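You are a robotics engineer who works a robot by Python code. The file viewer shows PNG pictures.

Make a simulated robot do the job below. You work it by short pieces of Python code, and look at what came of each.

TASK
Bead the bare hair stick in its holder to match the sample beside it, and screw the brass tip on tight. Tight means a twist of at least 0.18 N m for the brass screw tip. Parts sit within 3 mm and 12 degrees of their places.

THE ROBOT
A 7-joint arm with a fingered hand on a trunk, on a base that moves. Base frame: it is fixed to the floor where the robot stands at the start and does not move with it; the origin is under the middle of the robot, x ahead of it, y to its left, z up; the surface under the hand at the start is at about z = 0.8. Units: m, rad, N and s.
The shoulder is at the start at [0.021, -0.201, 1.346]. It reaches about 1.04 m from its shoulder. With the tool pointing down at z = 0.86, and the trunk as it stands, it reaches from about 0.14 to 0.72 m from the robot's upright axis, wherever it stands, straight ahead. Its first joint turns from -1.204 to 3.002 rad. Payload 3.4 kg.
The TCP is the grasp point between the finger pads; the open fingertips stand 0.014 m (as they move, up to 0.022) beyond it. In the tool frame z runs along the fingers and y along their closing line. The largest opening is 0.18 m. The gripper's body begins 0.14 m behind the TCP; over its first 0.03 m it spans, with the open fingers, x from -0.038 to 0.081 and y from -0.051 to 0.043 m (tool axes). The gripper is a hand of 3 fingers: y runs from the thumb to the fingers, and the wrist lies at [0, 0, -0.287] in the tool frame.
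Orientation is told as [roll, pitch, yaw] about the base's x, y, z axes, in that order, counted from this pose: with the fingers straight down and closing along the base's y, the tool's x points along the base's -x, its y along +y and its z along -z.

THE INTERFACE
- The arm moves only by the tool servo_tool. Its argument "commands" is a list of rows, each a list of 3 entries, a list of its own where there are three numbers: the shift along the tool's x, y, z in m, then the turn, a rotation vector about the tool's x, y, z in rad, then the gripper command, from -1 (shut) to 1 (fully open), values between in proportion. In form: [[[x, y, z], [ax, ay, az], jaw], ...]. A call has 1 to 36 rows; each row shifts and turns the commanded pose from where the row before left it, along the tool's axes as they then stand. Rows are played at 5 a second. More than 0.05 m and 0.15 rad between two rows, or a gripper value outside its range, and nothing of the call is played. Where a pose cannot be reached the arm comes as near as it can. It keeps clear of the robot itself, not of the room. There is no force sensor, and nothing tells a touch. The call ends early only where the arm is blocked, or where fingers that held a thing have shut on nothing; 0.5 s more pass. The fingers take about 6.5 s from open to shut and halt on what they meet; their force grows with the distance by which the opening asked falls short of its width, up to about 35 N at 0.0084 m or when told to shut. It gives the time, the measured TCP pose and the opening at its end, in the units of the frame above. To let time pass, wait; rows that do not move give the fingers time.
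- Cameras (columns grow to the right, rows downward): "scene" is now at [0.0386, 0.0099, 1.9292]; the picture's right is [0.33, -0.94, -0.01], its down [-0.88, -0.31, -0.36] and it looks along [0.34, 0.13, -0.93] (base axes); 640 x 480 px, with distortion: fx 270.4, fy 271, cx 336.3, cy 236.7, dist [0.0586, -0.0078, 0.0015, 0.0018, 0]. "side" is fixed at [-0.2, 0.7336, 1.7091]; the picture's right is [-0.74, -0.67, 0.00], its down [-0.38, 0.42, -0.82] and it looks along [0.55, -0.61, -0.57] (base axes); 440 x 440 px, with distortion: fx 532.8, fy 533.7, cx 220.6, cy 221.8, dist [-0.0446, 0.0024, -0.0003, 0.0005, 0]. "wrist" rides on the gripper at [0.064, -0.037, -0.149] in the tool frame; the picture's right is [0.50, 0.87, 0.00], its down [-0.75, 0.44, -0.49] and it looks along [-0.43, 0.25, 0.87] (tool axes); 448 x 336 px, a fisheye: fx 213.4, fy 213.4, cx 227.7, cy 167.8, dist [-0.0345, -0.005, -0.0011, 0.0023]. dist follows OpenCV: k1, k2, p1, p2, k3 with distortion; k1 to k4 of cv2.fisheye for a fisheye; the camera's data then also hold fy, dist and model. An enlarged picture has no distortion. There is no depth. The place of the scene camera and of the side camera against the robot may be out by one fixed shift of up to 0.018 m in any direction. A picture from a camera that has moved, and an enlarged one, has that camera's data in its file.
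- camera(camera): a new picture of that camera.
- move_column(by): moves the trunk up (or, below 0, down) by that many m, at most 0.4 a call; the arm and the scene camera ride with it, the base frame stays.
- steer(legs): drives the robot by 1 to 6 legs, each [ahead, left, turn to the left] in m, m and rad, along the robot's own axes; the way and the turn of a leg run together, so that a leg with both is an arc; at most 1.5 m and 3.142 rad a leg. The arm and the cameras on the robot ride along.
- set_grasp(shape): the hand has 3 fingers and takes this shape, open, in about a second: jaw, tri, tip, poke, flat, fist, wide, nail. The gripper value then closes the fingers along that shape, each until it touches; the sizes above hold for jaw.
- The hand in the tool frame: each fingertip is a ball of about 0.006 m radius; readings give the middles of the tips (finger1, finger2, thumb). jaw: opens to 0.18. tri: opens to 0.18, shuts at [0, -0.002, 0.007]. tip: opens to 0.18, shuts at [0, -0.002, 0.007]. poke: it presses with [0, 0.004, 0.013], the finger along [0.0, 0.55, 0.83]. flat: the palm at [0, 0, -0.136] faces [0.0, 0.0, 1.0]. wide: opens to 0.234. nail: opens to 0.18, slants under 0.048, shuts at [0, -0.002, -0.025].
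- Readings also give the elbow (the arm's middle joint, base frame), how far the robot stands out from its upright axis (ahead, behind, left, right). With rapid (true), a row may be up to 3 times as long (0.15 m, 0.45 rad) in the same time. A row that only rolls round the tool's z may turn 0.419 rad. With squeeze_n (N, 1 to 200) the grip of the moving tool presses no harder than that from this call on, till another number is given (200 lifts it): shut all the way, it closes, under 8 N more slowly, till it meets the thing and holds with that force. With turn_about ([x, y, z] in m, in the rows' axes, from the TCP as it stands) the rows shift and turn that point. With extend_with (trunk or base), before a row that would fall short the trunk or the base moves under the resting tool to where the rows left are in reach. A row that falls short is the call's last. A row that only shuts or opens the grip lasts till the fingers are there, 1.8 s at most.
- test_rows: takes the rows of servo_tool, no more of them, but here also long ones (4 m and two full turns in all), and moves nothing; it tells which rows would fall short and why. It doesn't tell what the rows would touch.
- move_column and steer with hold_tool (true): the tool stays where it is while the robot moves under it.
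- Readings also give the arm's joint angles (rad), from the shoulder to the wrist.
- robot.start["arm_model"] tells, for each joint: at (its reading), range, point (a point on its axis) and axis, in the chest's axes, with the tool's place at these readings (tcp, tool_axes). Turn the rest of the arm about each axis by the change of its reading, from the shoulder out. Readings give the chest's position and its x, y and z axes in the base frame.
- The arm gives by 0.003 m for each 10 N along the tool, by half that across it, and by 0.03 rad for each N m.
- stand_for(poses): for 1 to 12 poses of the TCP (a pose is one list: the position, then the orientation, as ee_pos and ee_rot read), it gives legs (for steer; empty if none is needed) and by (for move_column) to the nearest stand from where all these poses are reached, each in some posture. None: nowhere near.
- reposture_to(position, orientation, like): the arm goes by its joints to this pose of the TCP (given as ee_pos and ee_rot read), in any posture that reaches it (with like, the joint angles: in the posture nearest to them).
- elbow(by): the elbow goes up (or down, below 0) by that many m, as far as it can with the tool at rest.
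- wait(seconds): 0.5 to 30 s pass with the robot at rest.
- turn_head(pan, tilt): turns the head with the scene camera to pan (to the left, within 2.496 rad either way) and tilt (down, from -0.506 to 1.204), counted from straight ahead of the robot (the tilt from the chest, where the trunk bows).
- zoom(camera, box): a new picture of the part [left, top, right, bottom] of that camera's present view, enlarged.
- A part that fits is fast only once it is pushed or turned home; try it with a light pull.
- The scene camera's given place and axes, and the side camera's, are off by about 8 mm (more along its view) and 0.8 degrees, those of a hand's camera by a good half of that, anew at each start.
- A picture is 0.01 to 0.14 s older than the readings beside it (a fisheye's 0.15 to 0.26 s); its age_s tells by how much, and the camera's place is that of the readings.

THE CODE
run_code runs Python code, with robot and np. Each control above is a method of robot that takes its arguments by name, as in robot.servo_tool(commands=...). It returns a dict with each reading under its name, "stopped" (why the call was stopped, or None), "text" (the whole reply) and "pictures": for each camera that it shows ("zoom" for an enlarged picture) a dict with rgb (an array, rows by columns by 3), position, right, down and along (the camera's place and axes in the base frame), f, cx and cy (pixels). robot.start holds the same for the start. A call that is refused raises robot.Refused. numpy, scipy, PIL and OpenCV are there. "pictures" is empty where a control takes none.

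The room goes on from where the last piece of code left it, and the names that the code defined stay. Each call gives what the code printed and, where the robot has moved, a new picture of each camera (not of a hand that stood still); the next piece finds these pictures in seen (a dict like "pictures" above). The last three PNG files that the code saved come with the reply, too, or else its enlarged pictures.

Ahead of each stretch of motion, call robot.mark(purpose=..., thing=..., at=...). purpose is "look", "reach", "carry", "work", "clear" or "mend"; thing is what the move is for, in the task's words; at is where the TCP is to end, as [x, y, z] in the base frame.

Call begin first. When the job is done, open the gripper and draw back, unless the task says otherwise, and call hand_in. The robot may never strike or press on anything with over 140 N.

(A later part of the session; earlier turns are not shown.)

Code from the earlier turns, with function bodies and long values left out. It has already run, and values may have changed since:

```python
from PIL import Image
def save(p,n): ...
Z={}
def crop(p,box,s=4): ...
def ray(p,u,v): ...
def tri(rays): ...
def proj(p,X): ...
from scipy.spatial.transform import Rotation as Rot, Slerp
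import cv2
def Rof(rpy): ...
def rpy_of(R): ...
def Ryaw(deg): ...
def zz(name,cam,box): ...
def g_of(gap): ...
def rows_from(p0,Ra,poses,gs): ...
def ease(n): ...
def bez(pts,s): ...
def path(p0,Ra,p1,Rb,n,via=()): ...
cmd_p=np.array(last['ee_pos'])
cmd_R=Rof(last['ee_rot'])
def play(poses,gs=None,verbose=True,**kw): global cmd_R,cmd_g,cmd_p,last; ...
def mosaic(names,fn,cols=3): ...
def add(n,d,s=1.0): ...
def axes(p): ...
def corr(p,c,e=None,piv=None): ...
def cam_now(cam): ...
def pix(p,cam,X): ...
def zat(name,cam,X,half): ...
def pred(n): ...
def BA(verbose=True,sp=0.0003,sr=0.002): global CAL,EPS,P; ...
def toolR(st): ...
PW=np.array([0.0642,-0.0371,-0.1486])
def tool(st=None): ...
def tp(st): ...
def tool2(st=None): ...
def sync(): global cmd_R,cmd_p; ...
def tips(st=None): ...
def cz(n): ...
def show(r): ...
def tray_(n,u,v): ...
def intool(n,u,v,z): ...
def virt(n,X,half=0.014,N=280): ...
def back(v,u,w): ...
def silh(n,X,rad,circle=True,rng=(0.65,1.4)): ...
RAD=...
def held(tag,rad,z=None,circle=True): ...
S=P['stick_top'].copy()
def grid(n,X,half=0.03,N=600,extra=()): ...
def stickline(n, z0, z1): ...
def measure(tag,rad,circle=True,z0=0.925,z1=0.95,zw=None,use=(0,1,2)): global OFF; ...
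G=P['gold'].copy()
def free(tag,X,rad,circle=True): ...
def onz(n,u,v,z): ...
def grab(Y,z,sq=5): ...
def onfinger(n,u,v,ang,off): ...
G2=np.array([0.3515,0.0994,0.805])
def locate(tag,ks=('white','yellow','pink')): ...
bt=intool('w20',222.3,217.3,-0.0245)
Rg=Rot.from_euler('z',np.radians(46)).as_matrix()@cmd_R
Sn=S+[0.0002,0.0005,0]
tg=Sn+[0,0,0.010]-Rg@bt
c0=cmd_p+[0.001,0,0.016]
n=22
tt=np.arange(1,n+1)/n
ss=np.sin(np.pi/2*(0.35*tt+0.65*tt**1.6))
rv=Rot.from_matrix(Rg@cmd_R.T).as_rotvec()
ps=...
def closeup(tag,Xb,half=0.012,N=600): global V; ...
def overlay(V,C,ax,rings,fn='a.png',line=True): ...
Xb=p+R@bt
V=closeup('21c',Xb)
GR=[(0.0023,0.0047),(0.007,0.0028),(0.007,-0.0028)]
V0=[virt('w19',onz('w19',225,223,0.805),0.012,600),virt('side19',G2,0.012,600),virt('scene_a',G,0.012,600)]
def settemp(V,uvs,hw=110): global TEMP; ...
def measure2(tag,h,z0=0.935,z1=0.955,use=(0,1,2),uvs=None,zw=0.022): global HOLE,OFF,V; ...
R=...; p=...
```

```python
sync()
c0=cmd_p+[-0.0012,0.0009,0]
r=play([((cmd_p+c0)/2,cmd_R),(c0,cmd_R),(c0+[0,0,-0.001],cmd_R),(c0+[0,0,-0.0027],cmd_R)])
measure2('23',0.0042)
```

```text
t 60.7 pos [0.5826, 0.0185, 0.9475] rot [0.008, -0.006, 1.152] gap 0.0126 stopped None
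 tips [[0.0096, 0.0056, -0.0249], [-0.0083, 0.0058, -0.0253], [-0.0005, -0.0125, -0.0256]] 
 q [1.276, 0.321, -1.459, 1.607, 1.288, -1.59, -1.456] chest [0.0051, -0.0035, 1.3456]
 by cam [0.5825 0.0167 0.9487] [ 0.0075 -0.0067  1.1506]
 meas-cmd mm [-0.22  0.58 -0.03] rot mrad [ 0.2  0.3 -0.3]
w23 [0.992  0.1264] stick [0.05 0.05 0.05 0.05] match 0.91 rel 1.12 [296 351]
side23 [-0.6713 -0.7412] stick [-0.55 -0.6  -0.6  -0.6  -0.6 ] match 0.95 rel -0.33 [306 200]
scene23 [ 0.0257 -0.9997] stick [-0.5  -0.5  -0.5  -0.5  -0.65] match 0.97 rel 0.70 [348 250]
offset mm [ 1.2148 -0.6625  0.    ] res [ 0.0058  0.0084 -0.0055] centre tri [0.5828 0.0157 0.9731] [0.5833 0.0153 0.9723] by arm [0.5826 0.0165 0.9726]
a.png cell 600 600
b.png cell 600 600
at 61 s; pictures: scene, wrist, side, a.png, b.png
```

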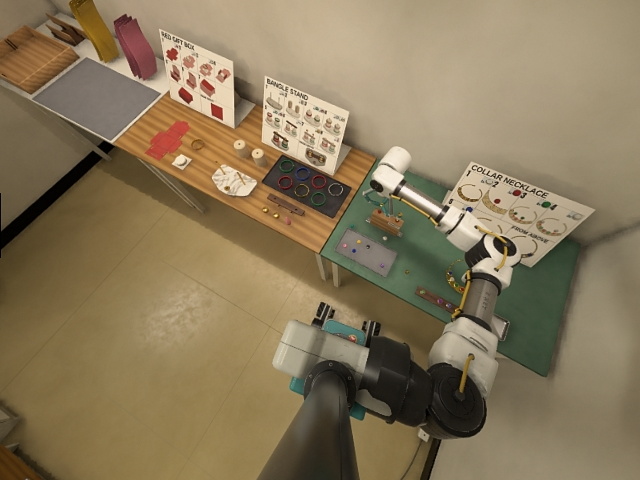

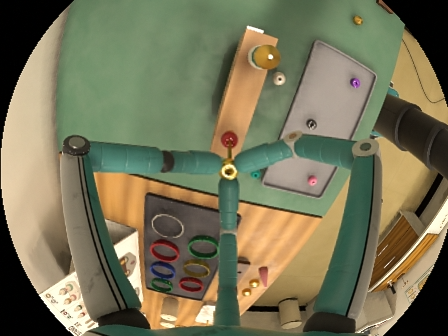

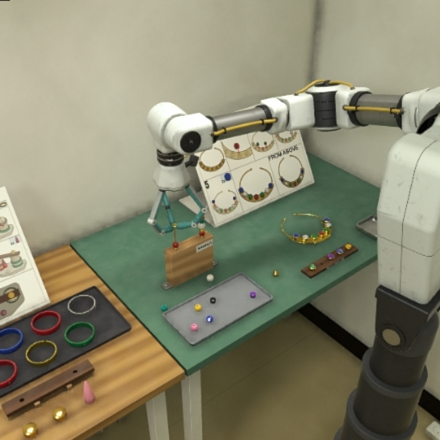

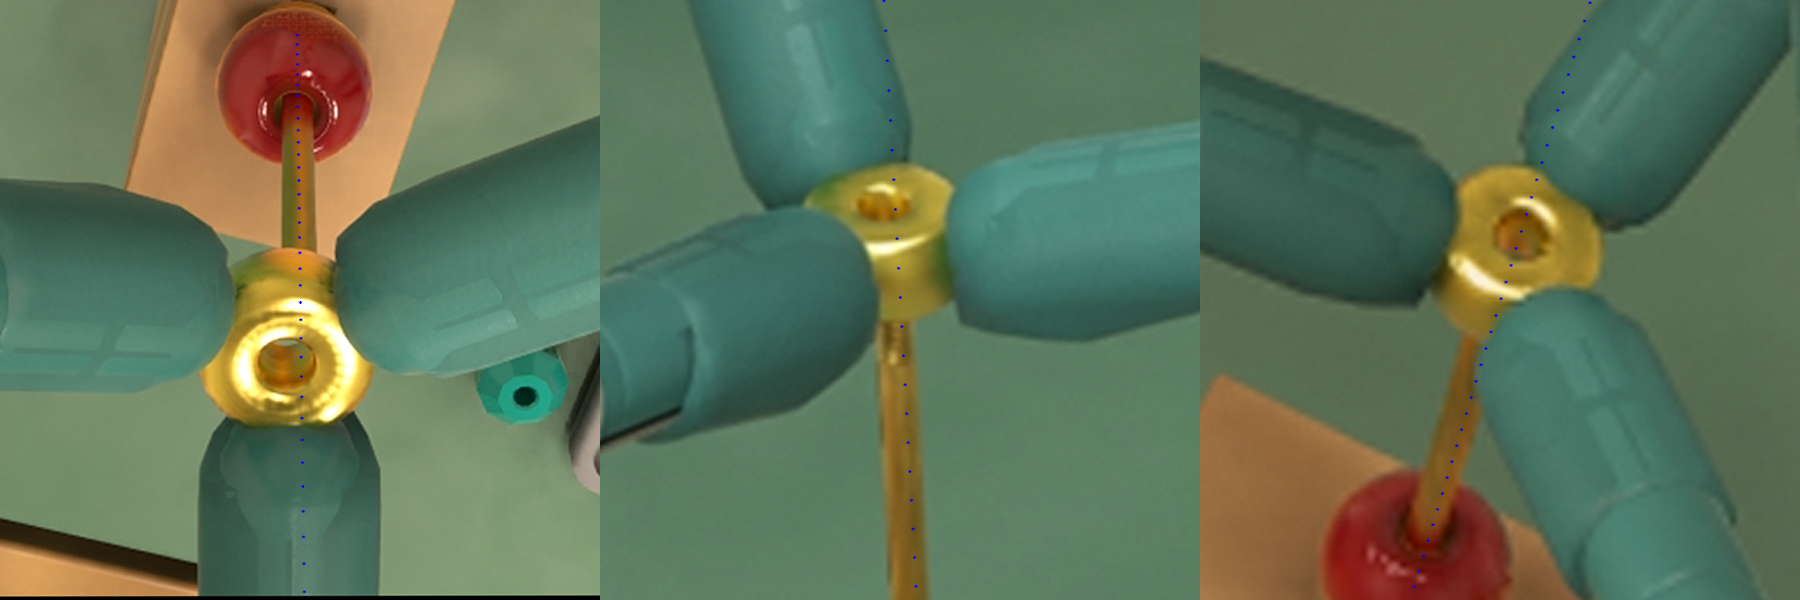

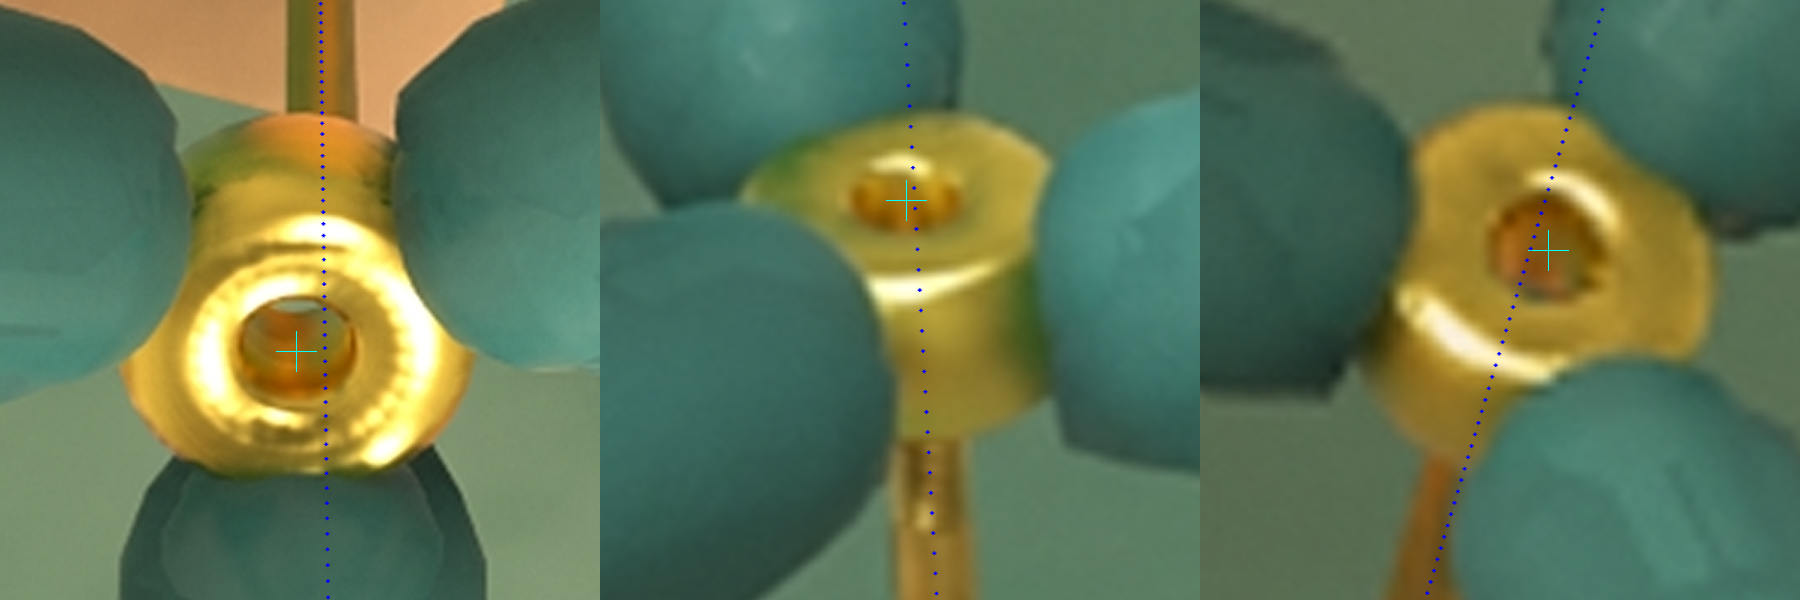

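```python
sync()
c0=cmd_p+[-0.0011,0.0006,0]
r=play([(c0,cmd_R),(c0+[0,0,-0.0005],cmd_R),(c0+[0,0,-0.002],cmd_R),(c0+[0,0,-0.004],cmd_R),(c0+[0,0,-0.0055],cmd_R)])
measure2('24',0.0042)
```

```text
t 62.1 pos [0.5815, 0.0173, 0.9443] rot [0.008, -0.006, 1.152] gap 0.0126 stopped None
 tips [[0.0096, 0.0056, -0.0249], [-0.009, 0.0064, -0.0249], [-0.0005, -0.0125, -0.0256]] 
 q [1.269, 0.321, -1.463, 1.609, 1.283, -1.585, -1.452] chest [0.0051, -0.0035, 1.3456]
 by cam [0.5807 0.0167 0.9428] [ 0.0067 -0.0051  1.1541]
 meas-cmd mm [-0.37 -1.2   0.93] rot mrad [-0.9 -0.   1.7]
w24 [0.9942 0.1077] stick [-0.25 -0.2  -0.2 ] match 0.96 rel -0.14 [295 352]
side24 [-0.6713 -0.7412] stick [-0.6  -0.55 -0.6  -0.55 -0.6 ] match 0.98 rel 0.14 [284 227]
scene24 [ 0.0257 -0.9997] stick [-0.45 -0.55 -0.85  0.1  -2.8 ] match 0.93 rel -0.07 [312 252]
offset mm [-0.177   0.0302  0.    ] res [-0.0332 -0.048   0.032 ] centre tri [0.5814 0.0162 0.9675] [0.5816 0.0161 0.9672] by arm [0.5811 0.016  0.968 ]
a.png cell 600 600
b.png cell 600 600
at 62 s; pictures: scene, wrist, side, a.png, b.png
```

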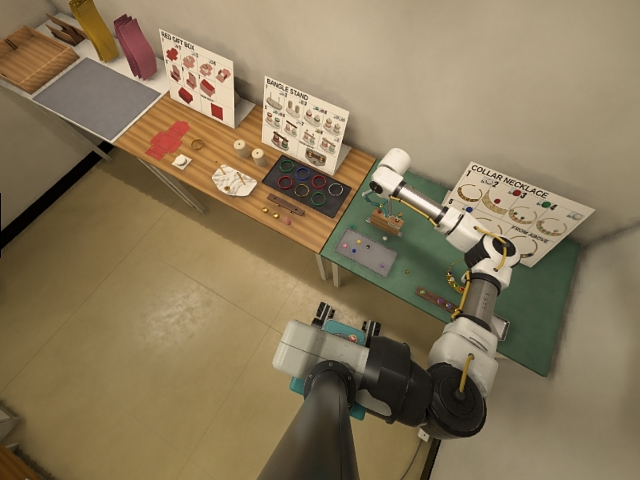

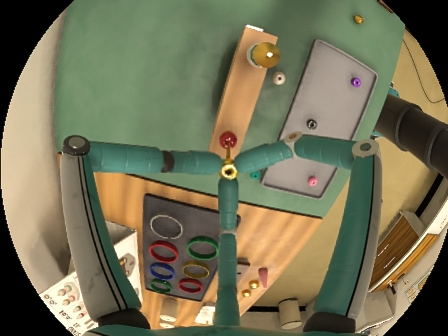

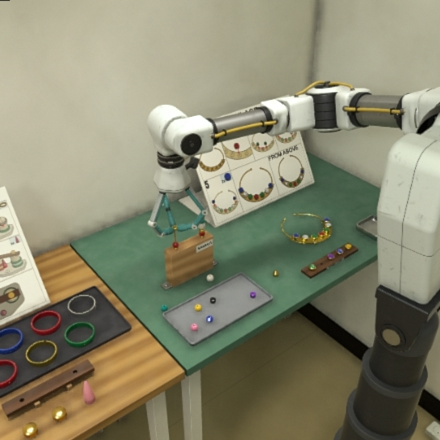

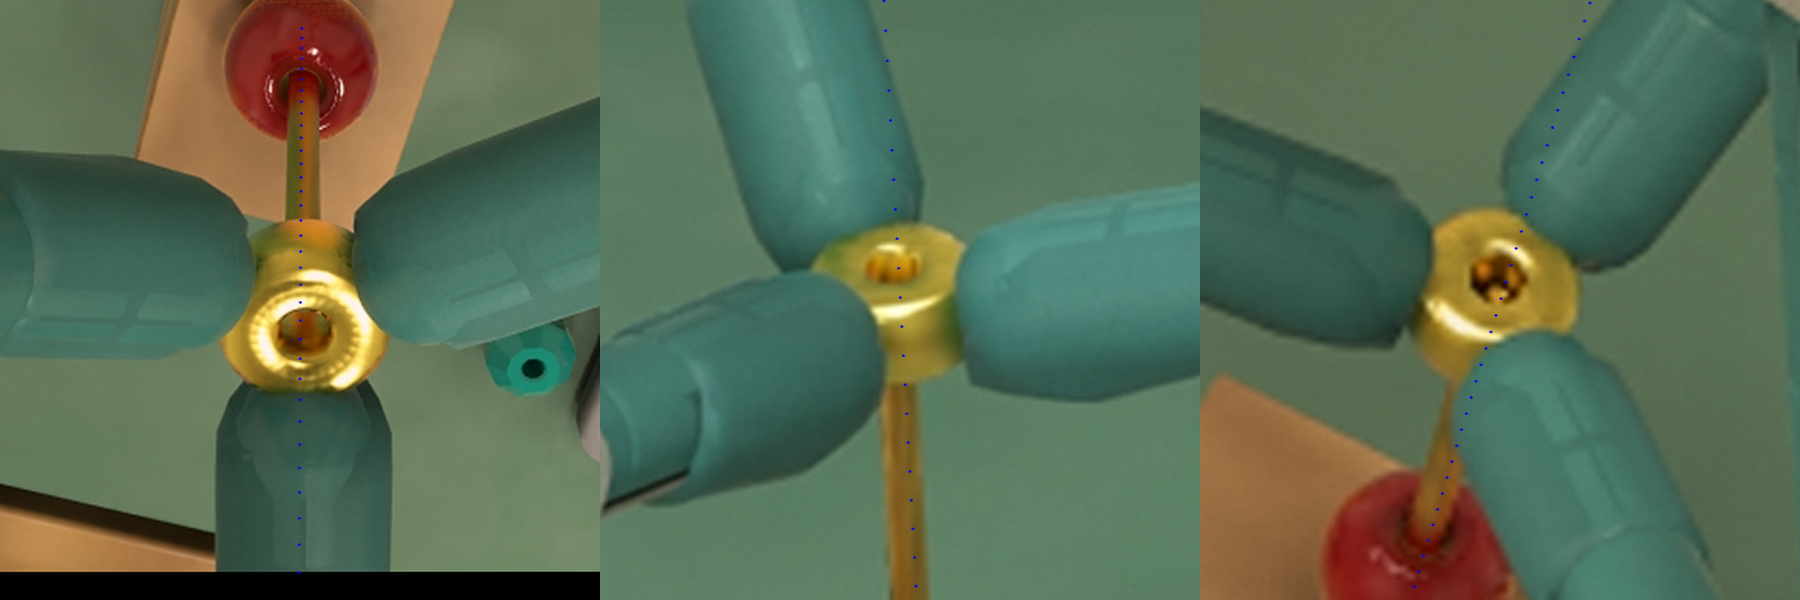

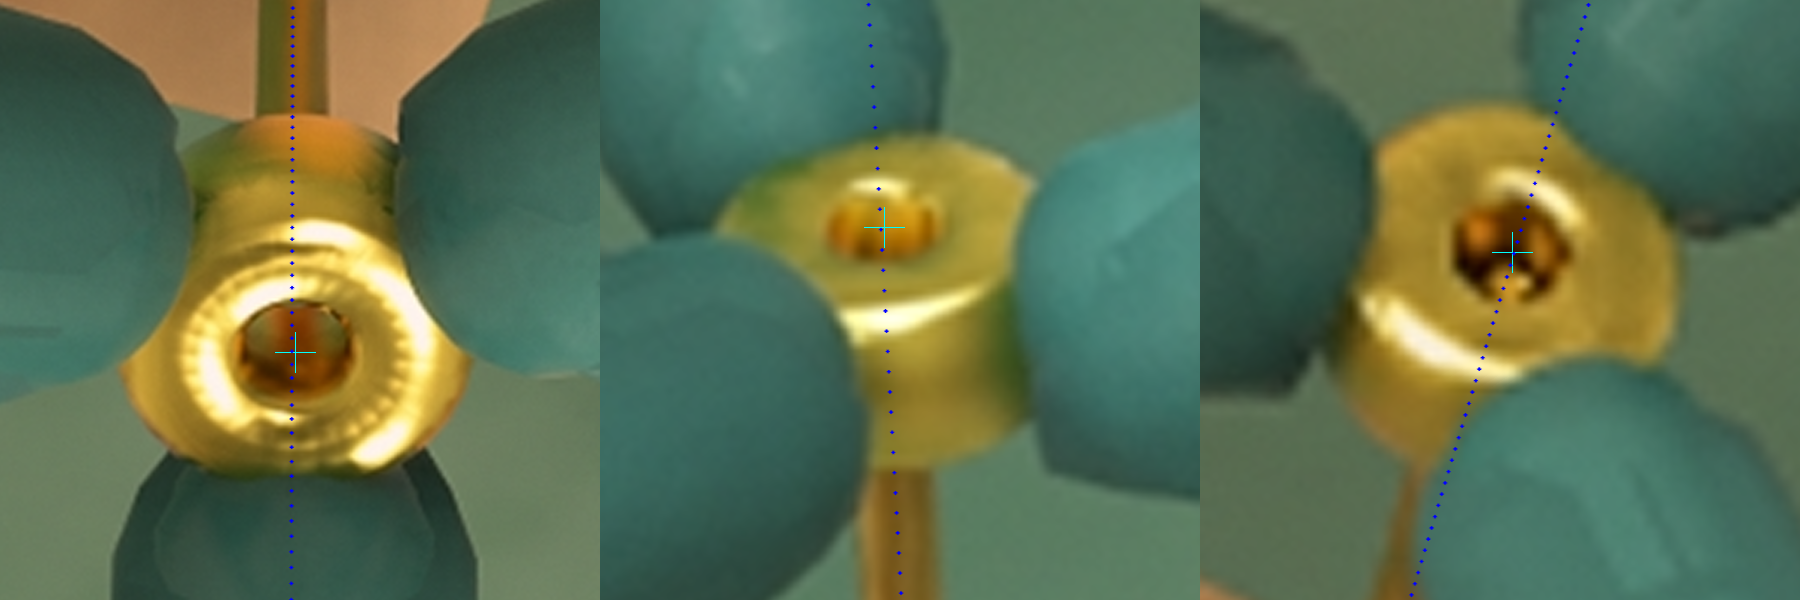

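```python
sync()
c0=cmd_p.copy()
r=play([(c0+[0,0,-z],cmd_R) for z in [0.002,0.006,0.011,0.017,0.023,0.029,0.0335,0.036]])
s=held('25',0.0073,-0.0245,False)
mosaic(['w25','side25','scene25'],'a.png')
print('jaw F1',onfinger('side_2',110,107,150,0.009),onfinger('side_2',138,207,150,0.008),'F0',onfinger('side_2',404,50,30,0.009),onfinger('side_2',355,160,30,0.008))
zat('side25t','side',P['teal'],20);zat('scene25t','scene',P['teal'],16);zat('w25t','wrist',P['teal'],30)
mosaic([Image.fromarray(virt(n,P['teal'],0.035,600)['rgb']) for n in ['w11','w3_b','side25t']],'b.png')
def topview(n,C,z,half=0.06,N=600):
    c=cz(n);g=(np.arange(N)-N/2)*2*half/N;X=np.stack([C[0]-g[:,None]+0*g[None,:],C[1]-g[None,:]+0*g[:,None],np.full((N,N),z)],-1)-c['position']
    zz_=X@c['along'];return cv2.remap(np.asarray(Z[n]['rgb']).astype('uint8'),(c['cx']+c['f']*(X@c['right'])/zz_).astype('float32'),(c['cy']+c['f']*(X@c['down'])/zz_).astype('float32'),cv2.INTER_CUBIC)
mosaic([Image.fromarray(topview(n,P['teal'],0.807,0.05)) for n in ['w2_b','w25t','scene25t']],'c.png')
```

```text
t 64.1 pos [0.5801, 0.0179, 0.905] rot [0.008, -0.006, 1.152] gap 0.0126 stopped None
 tips [[0.0096, 0.0056, -0.0249], [-0.0082, 0.0054, -0.025], [-0.0005, -0.0125, -0.0256]] 
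 q [1.232, 0.312, -1.51, 1.573, 1.246, -1.52, -1.464] chest [0.0051, -0.0035, 1.3455]
 by cam [0.5803 0.0181 0.9037] [ 0.0056 -0.0046  1.1505]
 meas-cmd mm [-0.85  0.99 -3.19] rot mrad [-0.5 -0.4 -1.8]
uv [240.4607 215.6182] r 0.006784904401357615 70 bead in tool [ 0.0018  0.0011 -0.0245] tips centre [ 0.0003 -0.0005 -0.0252]
a.png cell 640 480
jaw F1 (np.float64(0.06232202789667863), np.float64(-0.07673240396477621)) (np.float64(0.0480765910836328), np.float64(-0.025321825960222144)) F0 (np.float64(0.06019841306922821), np.float64(-0.0741354524511556)) (np.float64(0.04626181615289575), np.float64(-0.02463897290184247))
b.png cell 600 600
c.png cell 600 600
at 64 s; pictures: scene, wrist, side, a.png, b.png, c.png
```

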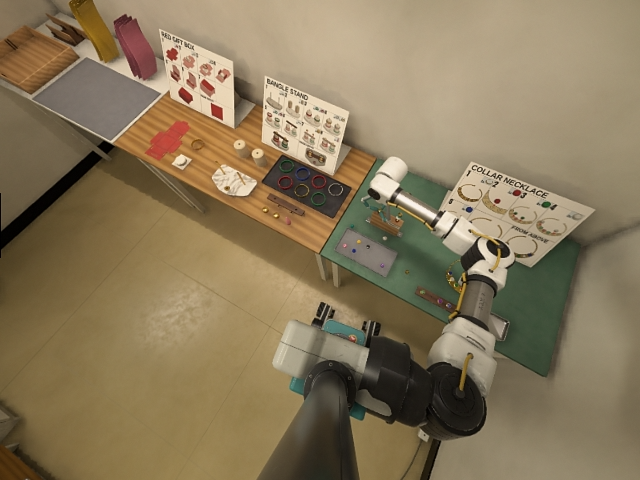

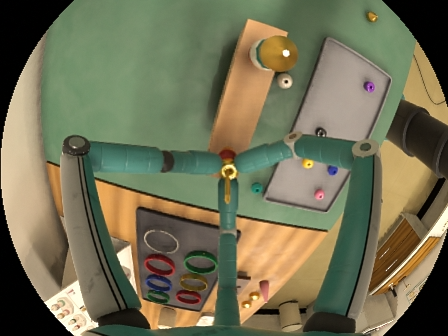

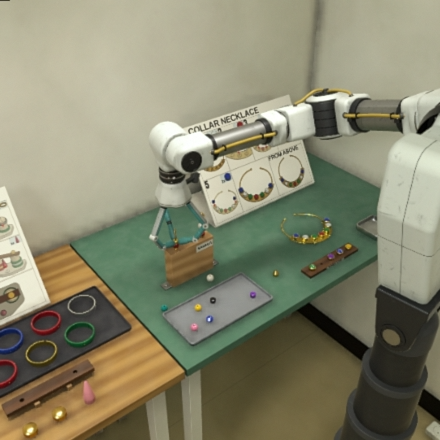

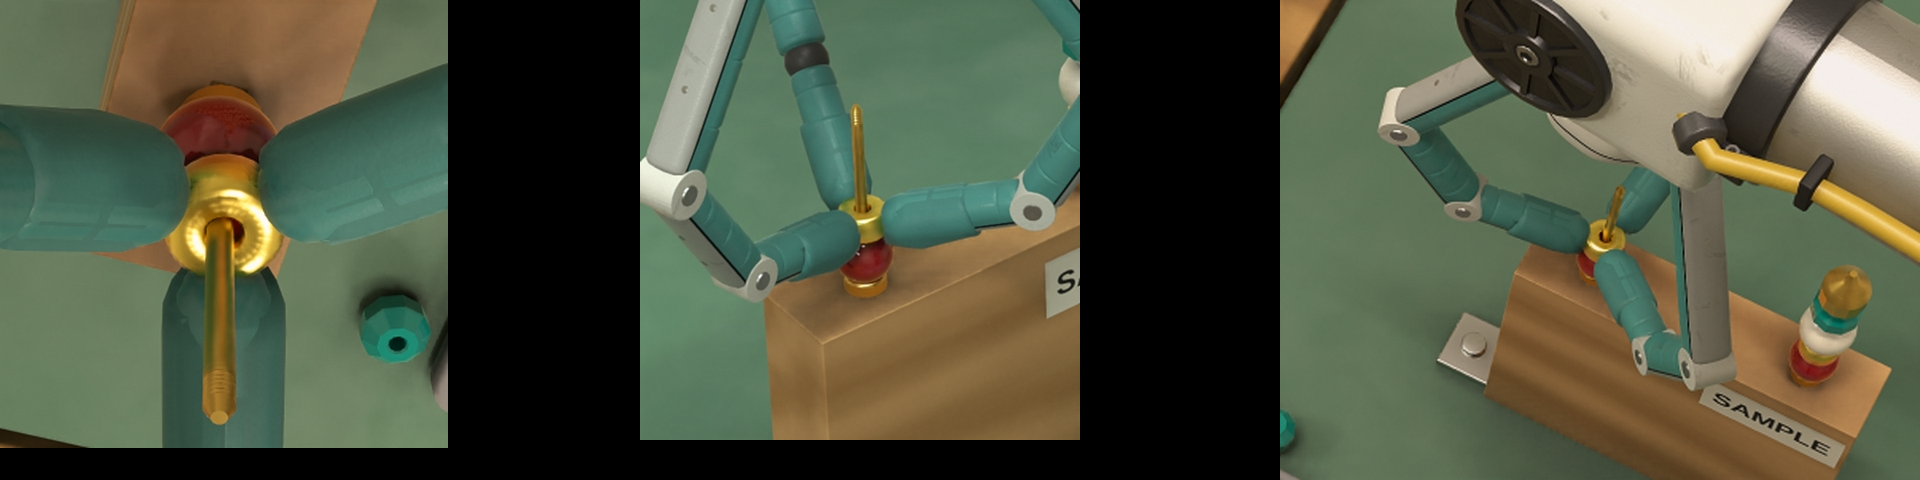

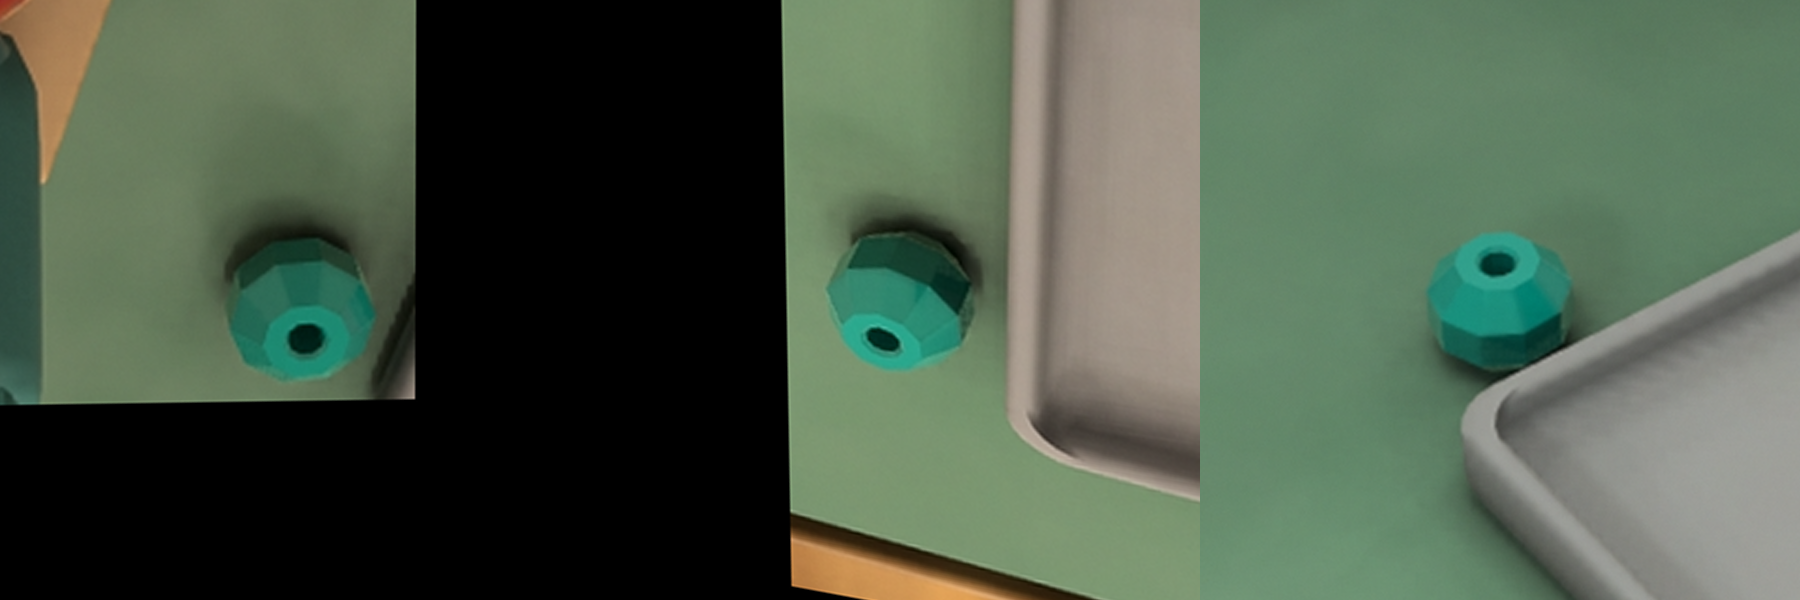

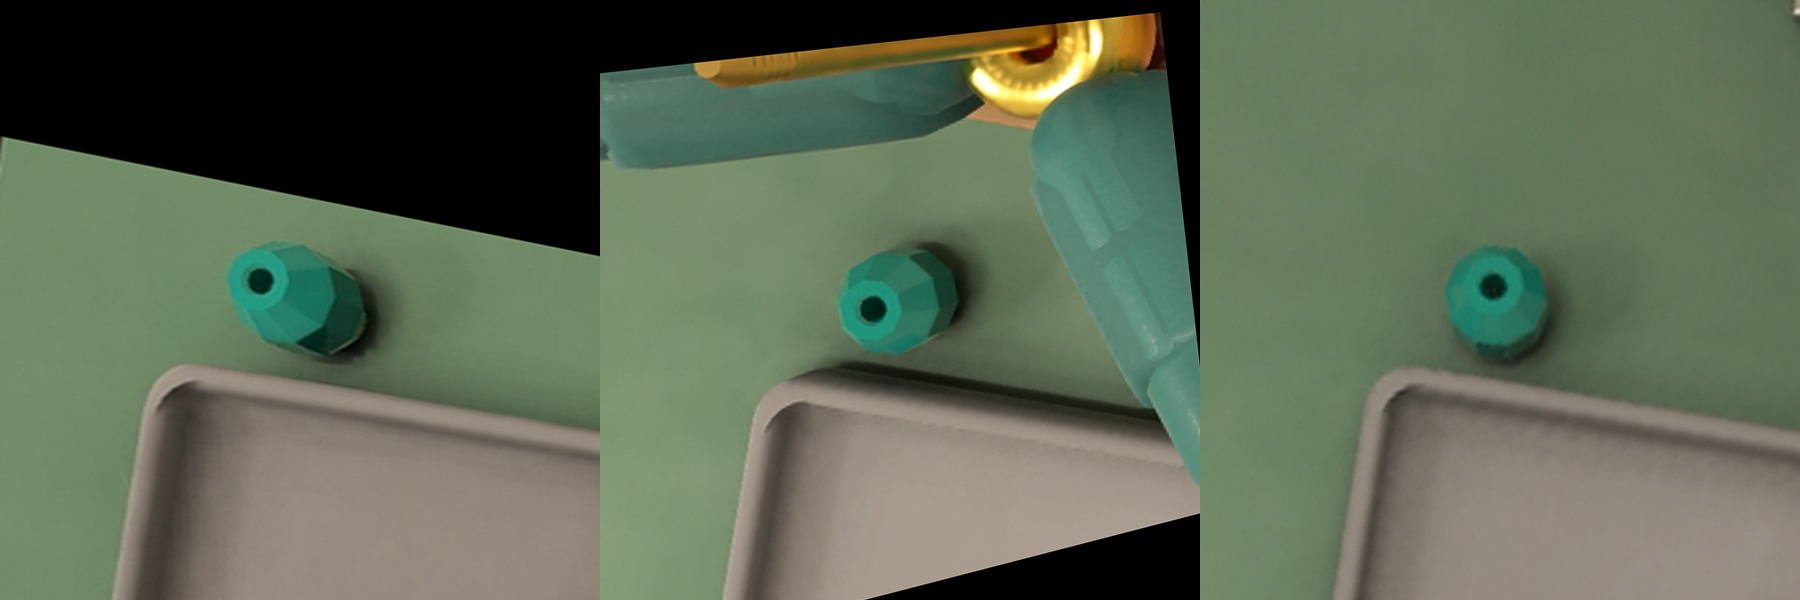

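```python
def handpts(r):
    pts=[]
    for a in (30,150,270):
        e=np.array([np.cos(np.radians(a)),np.sin(np.radians(a)),0]);l=np.cross([0,0,1],e);zv=np.array([0,0,1.])
        T=e*r+zv*0.0068;Dj=e*(r+0.0265)-zv*0.025;K=e*(0.061+(r-0.0207)*0.55)-zv*0.0755;B=e*0.038-zv*0.15
        u=(T-Dj)/np.linalg.norm(T-Dj);w=np.cross(l,u);w*=np.sign(w@e)
        pts.append((T,0.006))
        for s in (-1,1): pts.append((T+u*0.0061+w*0.0033+l*s*0.004,0.0))
        for t in np.arange(0.004,0.04,0.003): pts.append((T-u*t,0.0072))
        for s in (-1,1):
            for th in np.linspace(0,2*np.pi,12,endpoint=False):
                pts.append((Dj+l*s*0.008+0.007*(e*np.cos(th)+zv*np.sin(th)),0));pts.append((K+l*s*0.009+0.009*(e*np.cos(th)+zv*np.sin(th)),0))
        for t in np.linspace(0,1,10): pts.append((Dj+(K-Dj)*t,0.009));pts.append((K+(B-K)*t,0.0105))
    for th in np.linspace(0,2*np.pi,24,endpoint=False):
        for z in (-0.14,-0.155,-0.17): pts.append((np.array([0.047*np.cos(th),0.047*np.sin(th),z]),0))
    pts.append((PW*[1.05,1.05,1.05],0.022))
    return np.array([p for p,_ in pts]),np.array([q for _,q in pts])
nR=np.array([-0.9877,0.156,0]);tR=np.array([0.156,0.9877,0])
hx=(P['h_bl']-P['h_fl']+P['h_br']-P['h_fr'])/2;hy=(P['h_fl']-P['h_fr']+P['h_bl']-P['h_br'])/2;hc=np.mean([P[k] for k in ('h_fl','h_fr','h_bl','h_br')],0)
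hw=np.array([np.linalg.norm(hx)/2,np.linalg.norm(hy)/2,0.2]);ey=hy/np.linalg.norm(hy);ey[2]=0;ex=np.cross(ey,[0,0,1])
def clear(p,R,r):
    q,rad=handpts(r);X=p+q@R.T
    tab=(X[:,2]-rad).min()-0.80
    L=np.abs(np.stack([(X-hc)@ex,(X-hc)@ey,X[:,2]-(0.9053-0.2)],1))-hw
    hol=(np.linalg.norm(np.maximum(L,0),axis=1)+np.minimum(L.max(1),0)-rad).min()
    a=(X-P['teal'])@nR-0.016;b=np.maximum((X-P['teal'])@tR-0.018,0)
    rim=(np.sqrt(a**2+b**2+np.maximum(X[:,2]-0.8068,0)**2)-0.0022-rad).min()
    sm=(np.sqrt(((X[:,:2]-P['sample_top'][:2])**2).sum(1)+np.maximum(X[:,2]-0.972,0)**2)-0.0095-rad).min()
    return np.array([tab,hol,rim,sm])*1000
def Rtilt(yaw,tilt,az):
    d=np.array([np.cos(np.radians(az)),np.sin(np.radians(az)),0]);return Rot.from_rotvec(np.cross([0,0,1],d)*np.radians(tilt)).as_matrix()@Ryaw(yaw)
out=[]
for yaw in (15,20,25,30,35,40,45):
    for tilt in (0,3,4,5,6,8):
        for az in (150,170,190,210,230,250):
            R=Rtilt(yaw,tilt,az);p=P['white']-R@np.array([0,0,0.0068+0.0012]);c=clear(p,R,0.0185)
            out.append((min(c[0]*2,c[1]*0.6,c[2]*1.3,c[3]*0.4),yaw,tilt,az,np.round(c,1)))
out.sort(key=lambda x:-x[0])
for o in out[:14]: print(o)
for yaw in (70,75,80,85):
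    for c_ in (0.001,0.002,0.003,0.004):
        R=Ryaw(yaw);p=P['teal']-nR*c_-R@np.array([0,0,0.0068+0.0008]);print(yaw,c_,np.round(clear(p,R,0.018),1),np.round(clear(p,R,0.015),1))
```

```text
(np.float64(1.9190734615549694), 25, 8, 230, array([1.2, 3.4, 1.5, 5.5]))
(np.float64(1.7017294163985761), 25, 6, 210, array([1.3, 2.8, 1.3, 8.3]))
(np.float64(1.6016503881172228), 25, 5, 170, array([1.5, 2.7, 1.3, 9.4]))
(np.float64(1.5751438089799272), 25, 5, 190, array([1.4, 2.6, 1.4, 7.9]))
(np.float64(1.4257882068022418), 25, 6, 150, array([ 1.2,  2.4,  1.1, 13. ]))
(np.float64(1.4035562492677152), 25, 5, 210, array([1.6, 2.3, 1.6, 5.9]))
(np.float64(1.3866526686186278), 25, 6, 230, array([1.6, 2.5, 1.8, 3.5]))
(np.float64(1.2697304526958608), 25, 6, 190, array([ 1.2,  3.2,  1. , 10.4]))
(np.float64(1.2272593036296267), 25, 4, 170, array([1.8, 2. , 1.7, 6.9]))
(np.float64(1.2135286211080936), 25, 4, 190, array([1.7, 2. , 1.7, 5.5]))
(np.float64(1.2035963168715063), 25, 5, 230, array([1.8, 2. , 2. , 3.2]))
(np.float64(1.1591737512935882), 20, 6, 190, array([ 1.2,  1.9,  1. , 11.2]))
(np.float64(1.158170850476539), 25, 6, 170, array([ 1.2,  3.3,  0.9, 12. ]))
(np.float64(1.1126027696857455), 25, 4, 210, array([1.8, 1.9, 1.9, 3.7]))
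70 0.001 [ 1.2 41.  -3.9 71.1] [ 1.2 41.3 -2.5 71.1]
70 0.002 [ 1.2 41.  -3.2 70.7] [ 1.2 41.3 -1.7 70.7]
70 0.003 [ 1.2 41.  -2.5 70.3] [ 1.2 41.3 -0.8 70.3]
70 0.004 [ 1.2 41.  -1.6 69.9] [ 1.2 41.3  0.1 69.9]
75 0.001 [ 1.2 46.1 -2.9 71.1] [ 1.2 46.3 -1.5 71.1]
75 0.002 [ 1.2 46.1 -2.1 70.8] [ 1.2 46.3 -0.6 70.8]
75 0.003 [ 1.2 46.  -1.3 70.4] [ 1.2 46.   0.3 70.4]
75 0.004 [ 1.2 45.8 -0.4 70.1] [ 1.2 45.8  1.2 70.1]
80 0.001 [ 1.2 45.  -1.7 72.1] [ 1.2 45.  -0.4 72.1]
80 0.002 [ 1.2 44.8 -0.9 71.8] [ 1.2 44.8  0.5 71.8]
80 0.003 [ 1.2 44.6  0.  71.6] [ 1.2 44.6  1.4 71.6]
80 0.004 [ 1.2 44.5  0.9 71.3] [ 1.2 44.5  2.3 71.3]
85 0.001 [ 1.2 44.1 -2.5 74.1] [ 1.2 44.1 -1.1 74.1]
85 0.002 [ 1.2 43.9 -1.6 73.9] [ 1.2 43.9 -0.2 73.9]
85 0.003 [ 1.2 43.8 -0.8 73.7] [ 1.2 43.8  0.7 73.7]
85 0.004 [ 1.2 43.7  0.1 73.5] [ 1.2 43.7  1.6 73.5]
at 64 s; pictures: none, as the robot has not moved
```

```python
sync();c0=cmd_p.copy()
robot.mark(purpose='clear',thing='gold bead',at=[float(c0[0]),float(c0[1]),1.015])
r=play([(c0,cmd_R)]+[(c0+[0,0,z],cmd_R) for z in [0.005,0.018,0.04,0.066,0.089,0.104,0.11]],g_of(0.03),verbose=False)
W=P['white'].copy();Rw=Rtilt(25,6,200);pw=W-Rw@np.array([0,0,0.008])
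robot.mark(purpose='reach',thing='white bead',at=list(map(float,pw)))
last=robot.set_grasp(shape='jaw');cmd_g=1.0;sync()
hi=pw-Rw[:,2]*0.19
r=play(path(cmd_p,cmd_R,hi,Rw,15),g_of(0.025))
print(hi)
if r['finger_gap']<0.03:
    sync();r=play(path(cmd_p,cmd_R,pw-Rw[:,2]*0.03,Rw,11))
    Y=free('26',W,0.0095)
    zat('side26b','side',W+[0,0,0.1],60);zat('scene26b','scene',W+[0.03,0,0.08],30);mosaic(['side26b','scene26b'],'b.png')
```

```text
t 71.2 pos [0.5032, -0.0477, 1.006] rot [-0.011, -0.102, 0.438] gap 0.0243 stopped None
 tips [[0.0162, 0.009, 0.0069], [-0.0156, 0.0096, 0.0064], [-0.0005, -0.0195, 0.0068]] 
 q [1.241, 0.6, -1.368, 2.117, 1.243, -1.677, -0.55] chest [0.0042, -0.0046, 1.3438]
 by cam [ 0.5035 -0.0475  1.0049] [-0.0119 -0.1018  0.4372]
 meas-cmd mm [ 2.37  1.06 -0.04] rot mrad [-3.1  1.2  0.5]
[ 0.501  -0.0487  1.0055]
t 73.8 pos [0.5163, -0.0434, 0.8489] rot [-0.011, -0.102, 0.438] gap 0.0243 stopped None
 tips [[0.0162, 0.009, 0.0069], [-0.0156, 0.0096, 0.0064], [-0.0005, -0.0195, 0.0068]] 
 q [1.037, 0.548, -1.517, 1.901, 0.972, -1.454, -0.644] chest [0.0042, -0.0045, 1.3438]
 by cam [ 0.5166 -0.0438  0.8476] [-0.0106 -0.1008  0.4381]
 meas-cmd mm [-0.23 -0.63  1.92] rot mrad [-2.7  1.9  1.1]
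uv [221.3806 228.5062] pred [221.8392 230.1174] r 0.009501258718156822 84 world [ 0.5203 -0.0419  0.8086] in tool [-0.0001  0.0003  0.0399]
a.png cell 448 448
b.png cell 640 480
at 74 s; pictures: scene, wrist, side, a.png, b.png
```

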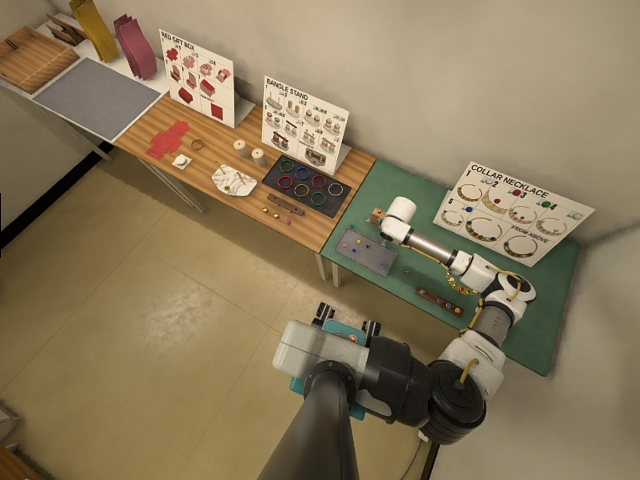

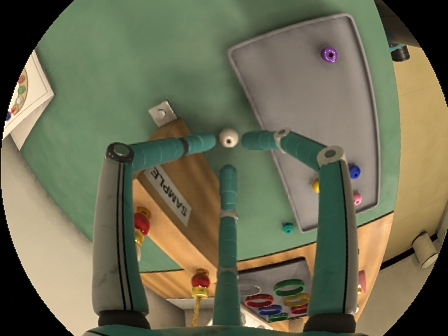

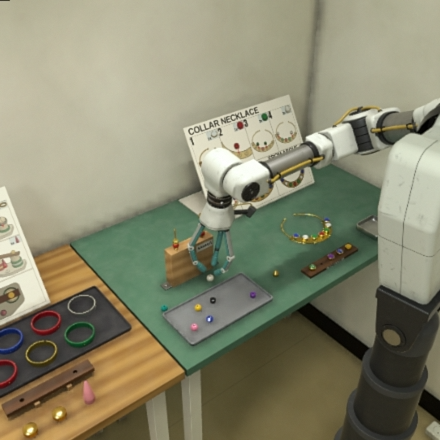

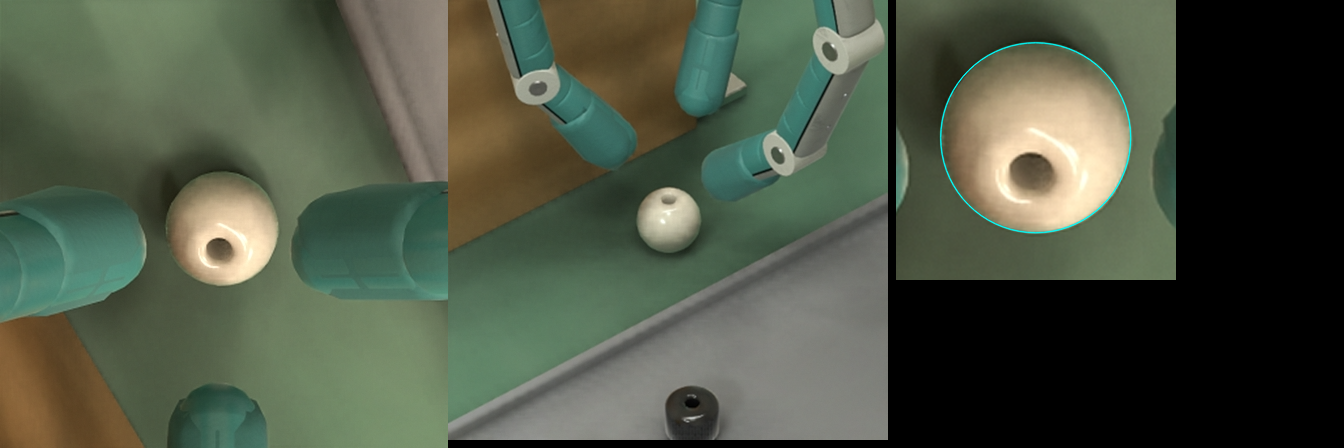

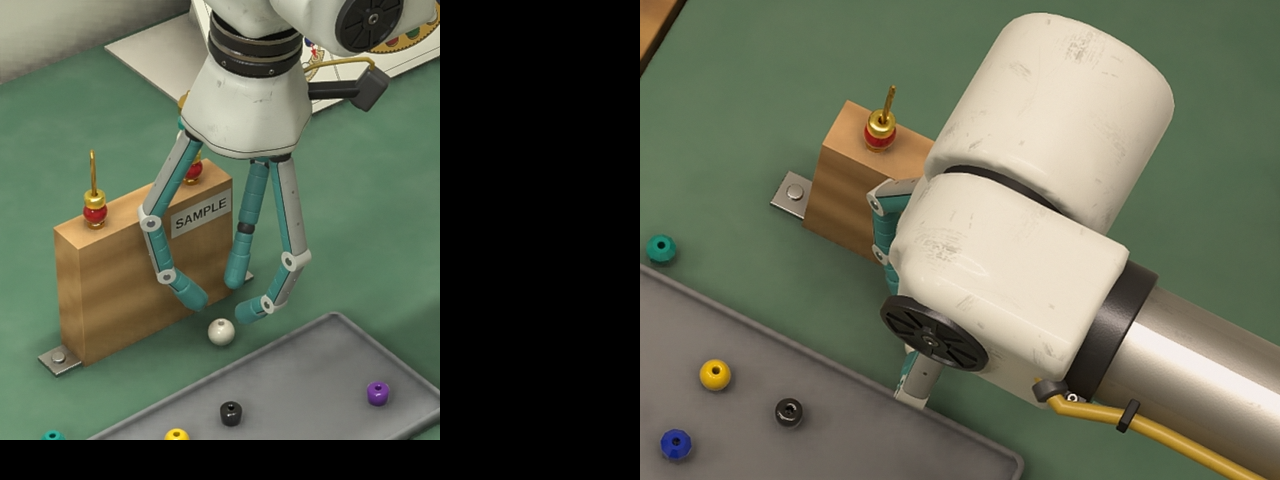

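```python
sync()
r=play(path(cmd_p,cmd_R,cmd_p+cmd_R@np.array([-0.0001,0.0003,0.027]),cmd_R,5))
def loc2(tag,X,rad):
    # bead from its outline (direction) in the wrist picture, with the other beads for the pose
    Y=free(tag,X,rad);return Y
Y=free('27',W,0.0095)
RAD['purple']=0.0077
locate('27',('white','yellow','pink'))
p,R=tool2();print(R.T@(W-p),clear(p,R,0.0185));pred('side27')
```

```text
t 75.3 pos [0.5208, -0.0432, 0.8214] rot [-0.011, -0.102, 0.438] gap 0.0243 stopped None
 tips [[0.0162, 0.009, 0.0069], [-0.0156, 0.0096, 0.0064], [-0.0005, -0.0195, 0.0068]] 
 q [1.016, 0.532, -1.55, 1.84, 0.944, -1.398, -0.66] chest [0.0051, -0.0042, 1.3467]
 by cam [ 0.5196 -0.0446  0.8213] [-0.0103 -0.1009  0.438 ]
 meas-cmd mm [ 1.19 -1.54 -0.09] rot mrad [ 0.2  0.  -0. ]
uv [224.5343 221.6528] pred [223.4612 222.9789] r 0.00954548725779346 82 world [ 0.5202 -0.0417  0.8086] in tool [0.0004 0.0021 0.0128]
a.png cell 448 448
white [ 1.  -2.1] 9.53 83
yellow [-7.8  9.8] 9.4 22
pink [ 2.  -1.1] 8.52 72
res [ 1.1  1.2 -0.1 -0.1 -0.5 -0.3 -0.3 -0.6 -0.2  0.1  0.5 -0.2  0.2 -0.1 -0.5  0.4] sd [0.1311 0.175  0.2806]
pose [ 0.5205 -0.0437  0.8212] [-0.0106 -0.1015  0.4377]
c.png cell 280 280
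[0.0005 0.0021 0.0126] [5.9218 2.8567 5.2531 8.1965]
side27 f 4681.5 {'black': (243.9, 416.3), 'red': (392.2, 398.6), 'white': (220.2, 219.7), 'F0': (265.7, 235.1), 'F1': (161.9, 205.7), 'F2': (241.1, 158.0)}
at 75 s; pictures: scene, wrist, side, a.png, c.png
```

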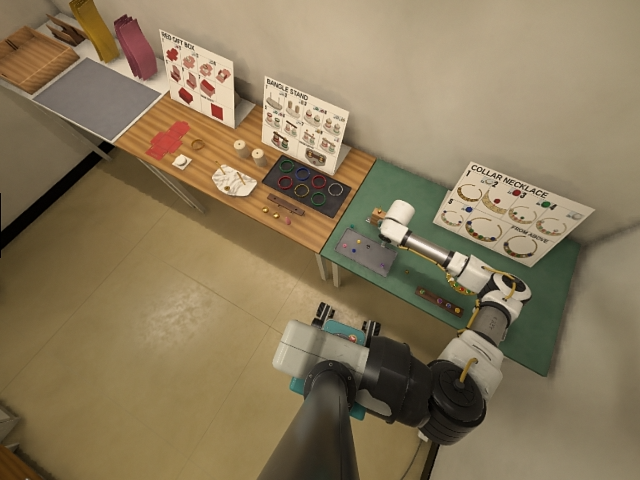

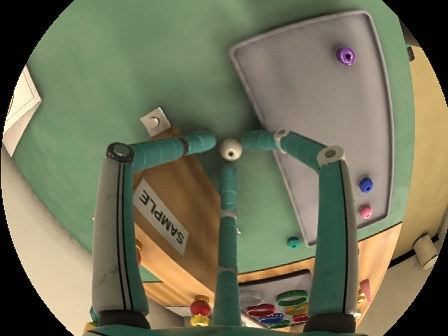

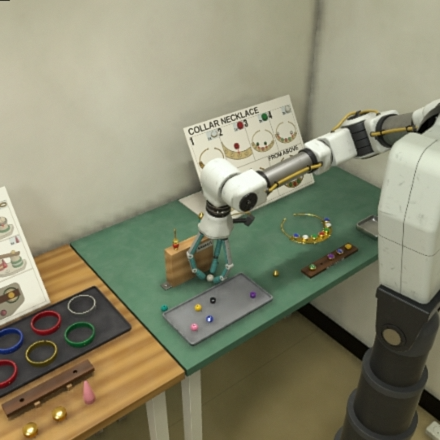

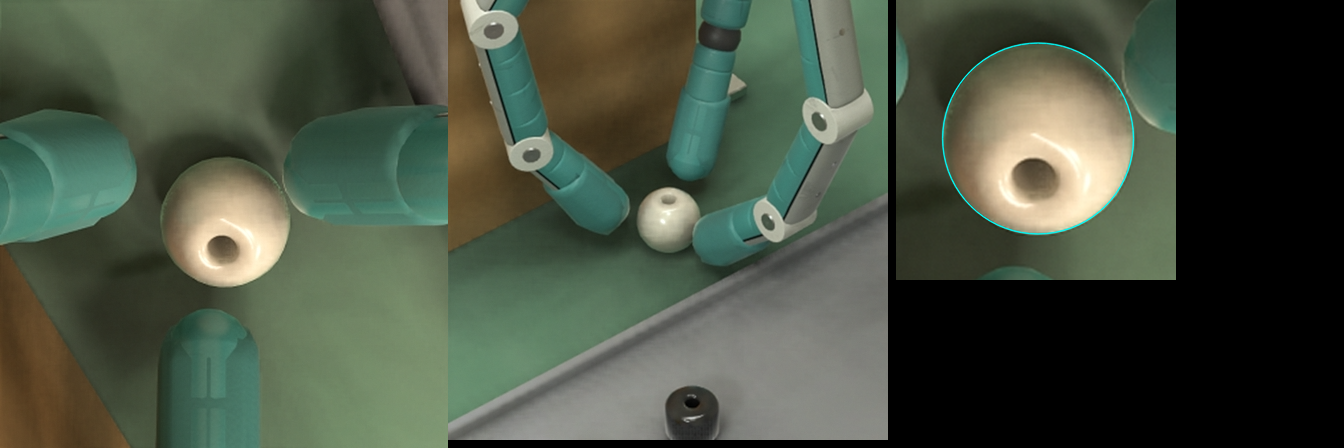

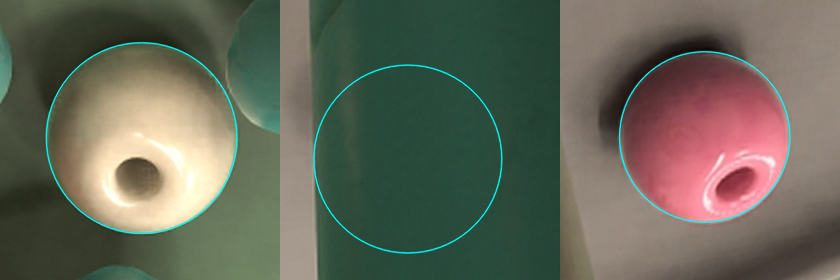

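```python
sync()
r=play(path(cmd_p,cmd_R,cmd_p+cmd_R@np.array([0.0004,0.002,0.0047]),cmd_R,3))
Y=free('28',W,0.0095)
locate('28',('white','pink'))
p,R=tool2();print(R.T@(W-p),clear(p,R,0.0185));pred('side28')
```

```text
t 76.2 pos [0.5187, -0.0404, 0.8162] rot [-0.011, -0.102, 0.438] gap 0.0242 stopped None
 tips [[0.0162, 0.009, 0.0069], [-0.0156, 0.0096, 0.0064], [-0.0005, -0.0195, 0.0068]] 
 q [1.009, 0.527, -1.553, 1.834, 0.935, -1.393, -0.656] chest [0.0051, -0.0041, 1.3467]
 by cam [ 0.5182 -0.0414  0.8165] [-0.0102 -0.0997  0.4378]
 meas-cmd mm [-1.34  1.   -0.14] rot mrad [-0.2  0.6  0.2]
uv [231.4546 227.1338] pred [222.995  225.3239] r 0.00944510954042039 90 world [ 0.5196 -0.0407  0.8086] in tool [-0.0003 -0.0002  0.0078]
a.png cell 448 448
white [10.5  2.1] 9.44 90
pink [ 1.7 -1.3] 8.45 72
res [ 1.1 -0.7  0.6  0.4 -0.8 -0.   0.5 -2.   0.9  0.2  1.2 -0.2 -0.6 -0.4  0.4  0.9] sd [0.1304 0.171  0.2737]
pose [ 0.5191 -0.042   0.8169] [-0.0102 -0.1008  0.4377]
c.png cell 280 280
[-0.0005 -0.0002  0.0085] [1.6538 3.5059 1.0548 9.5569]
side28 f 4681.5 {'black': (243.9, 416.3), 'red': (392.2, 398.6), 'white': (220.2, 219.7), 'F0': (265.5, 251.4), 'F1': (161.7, 221.9), 'F2': (240.8, 174.1)}
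at 76 s; pictures: scene, wrist, side, a.png, c.png
```

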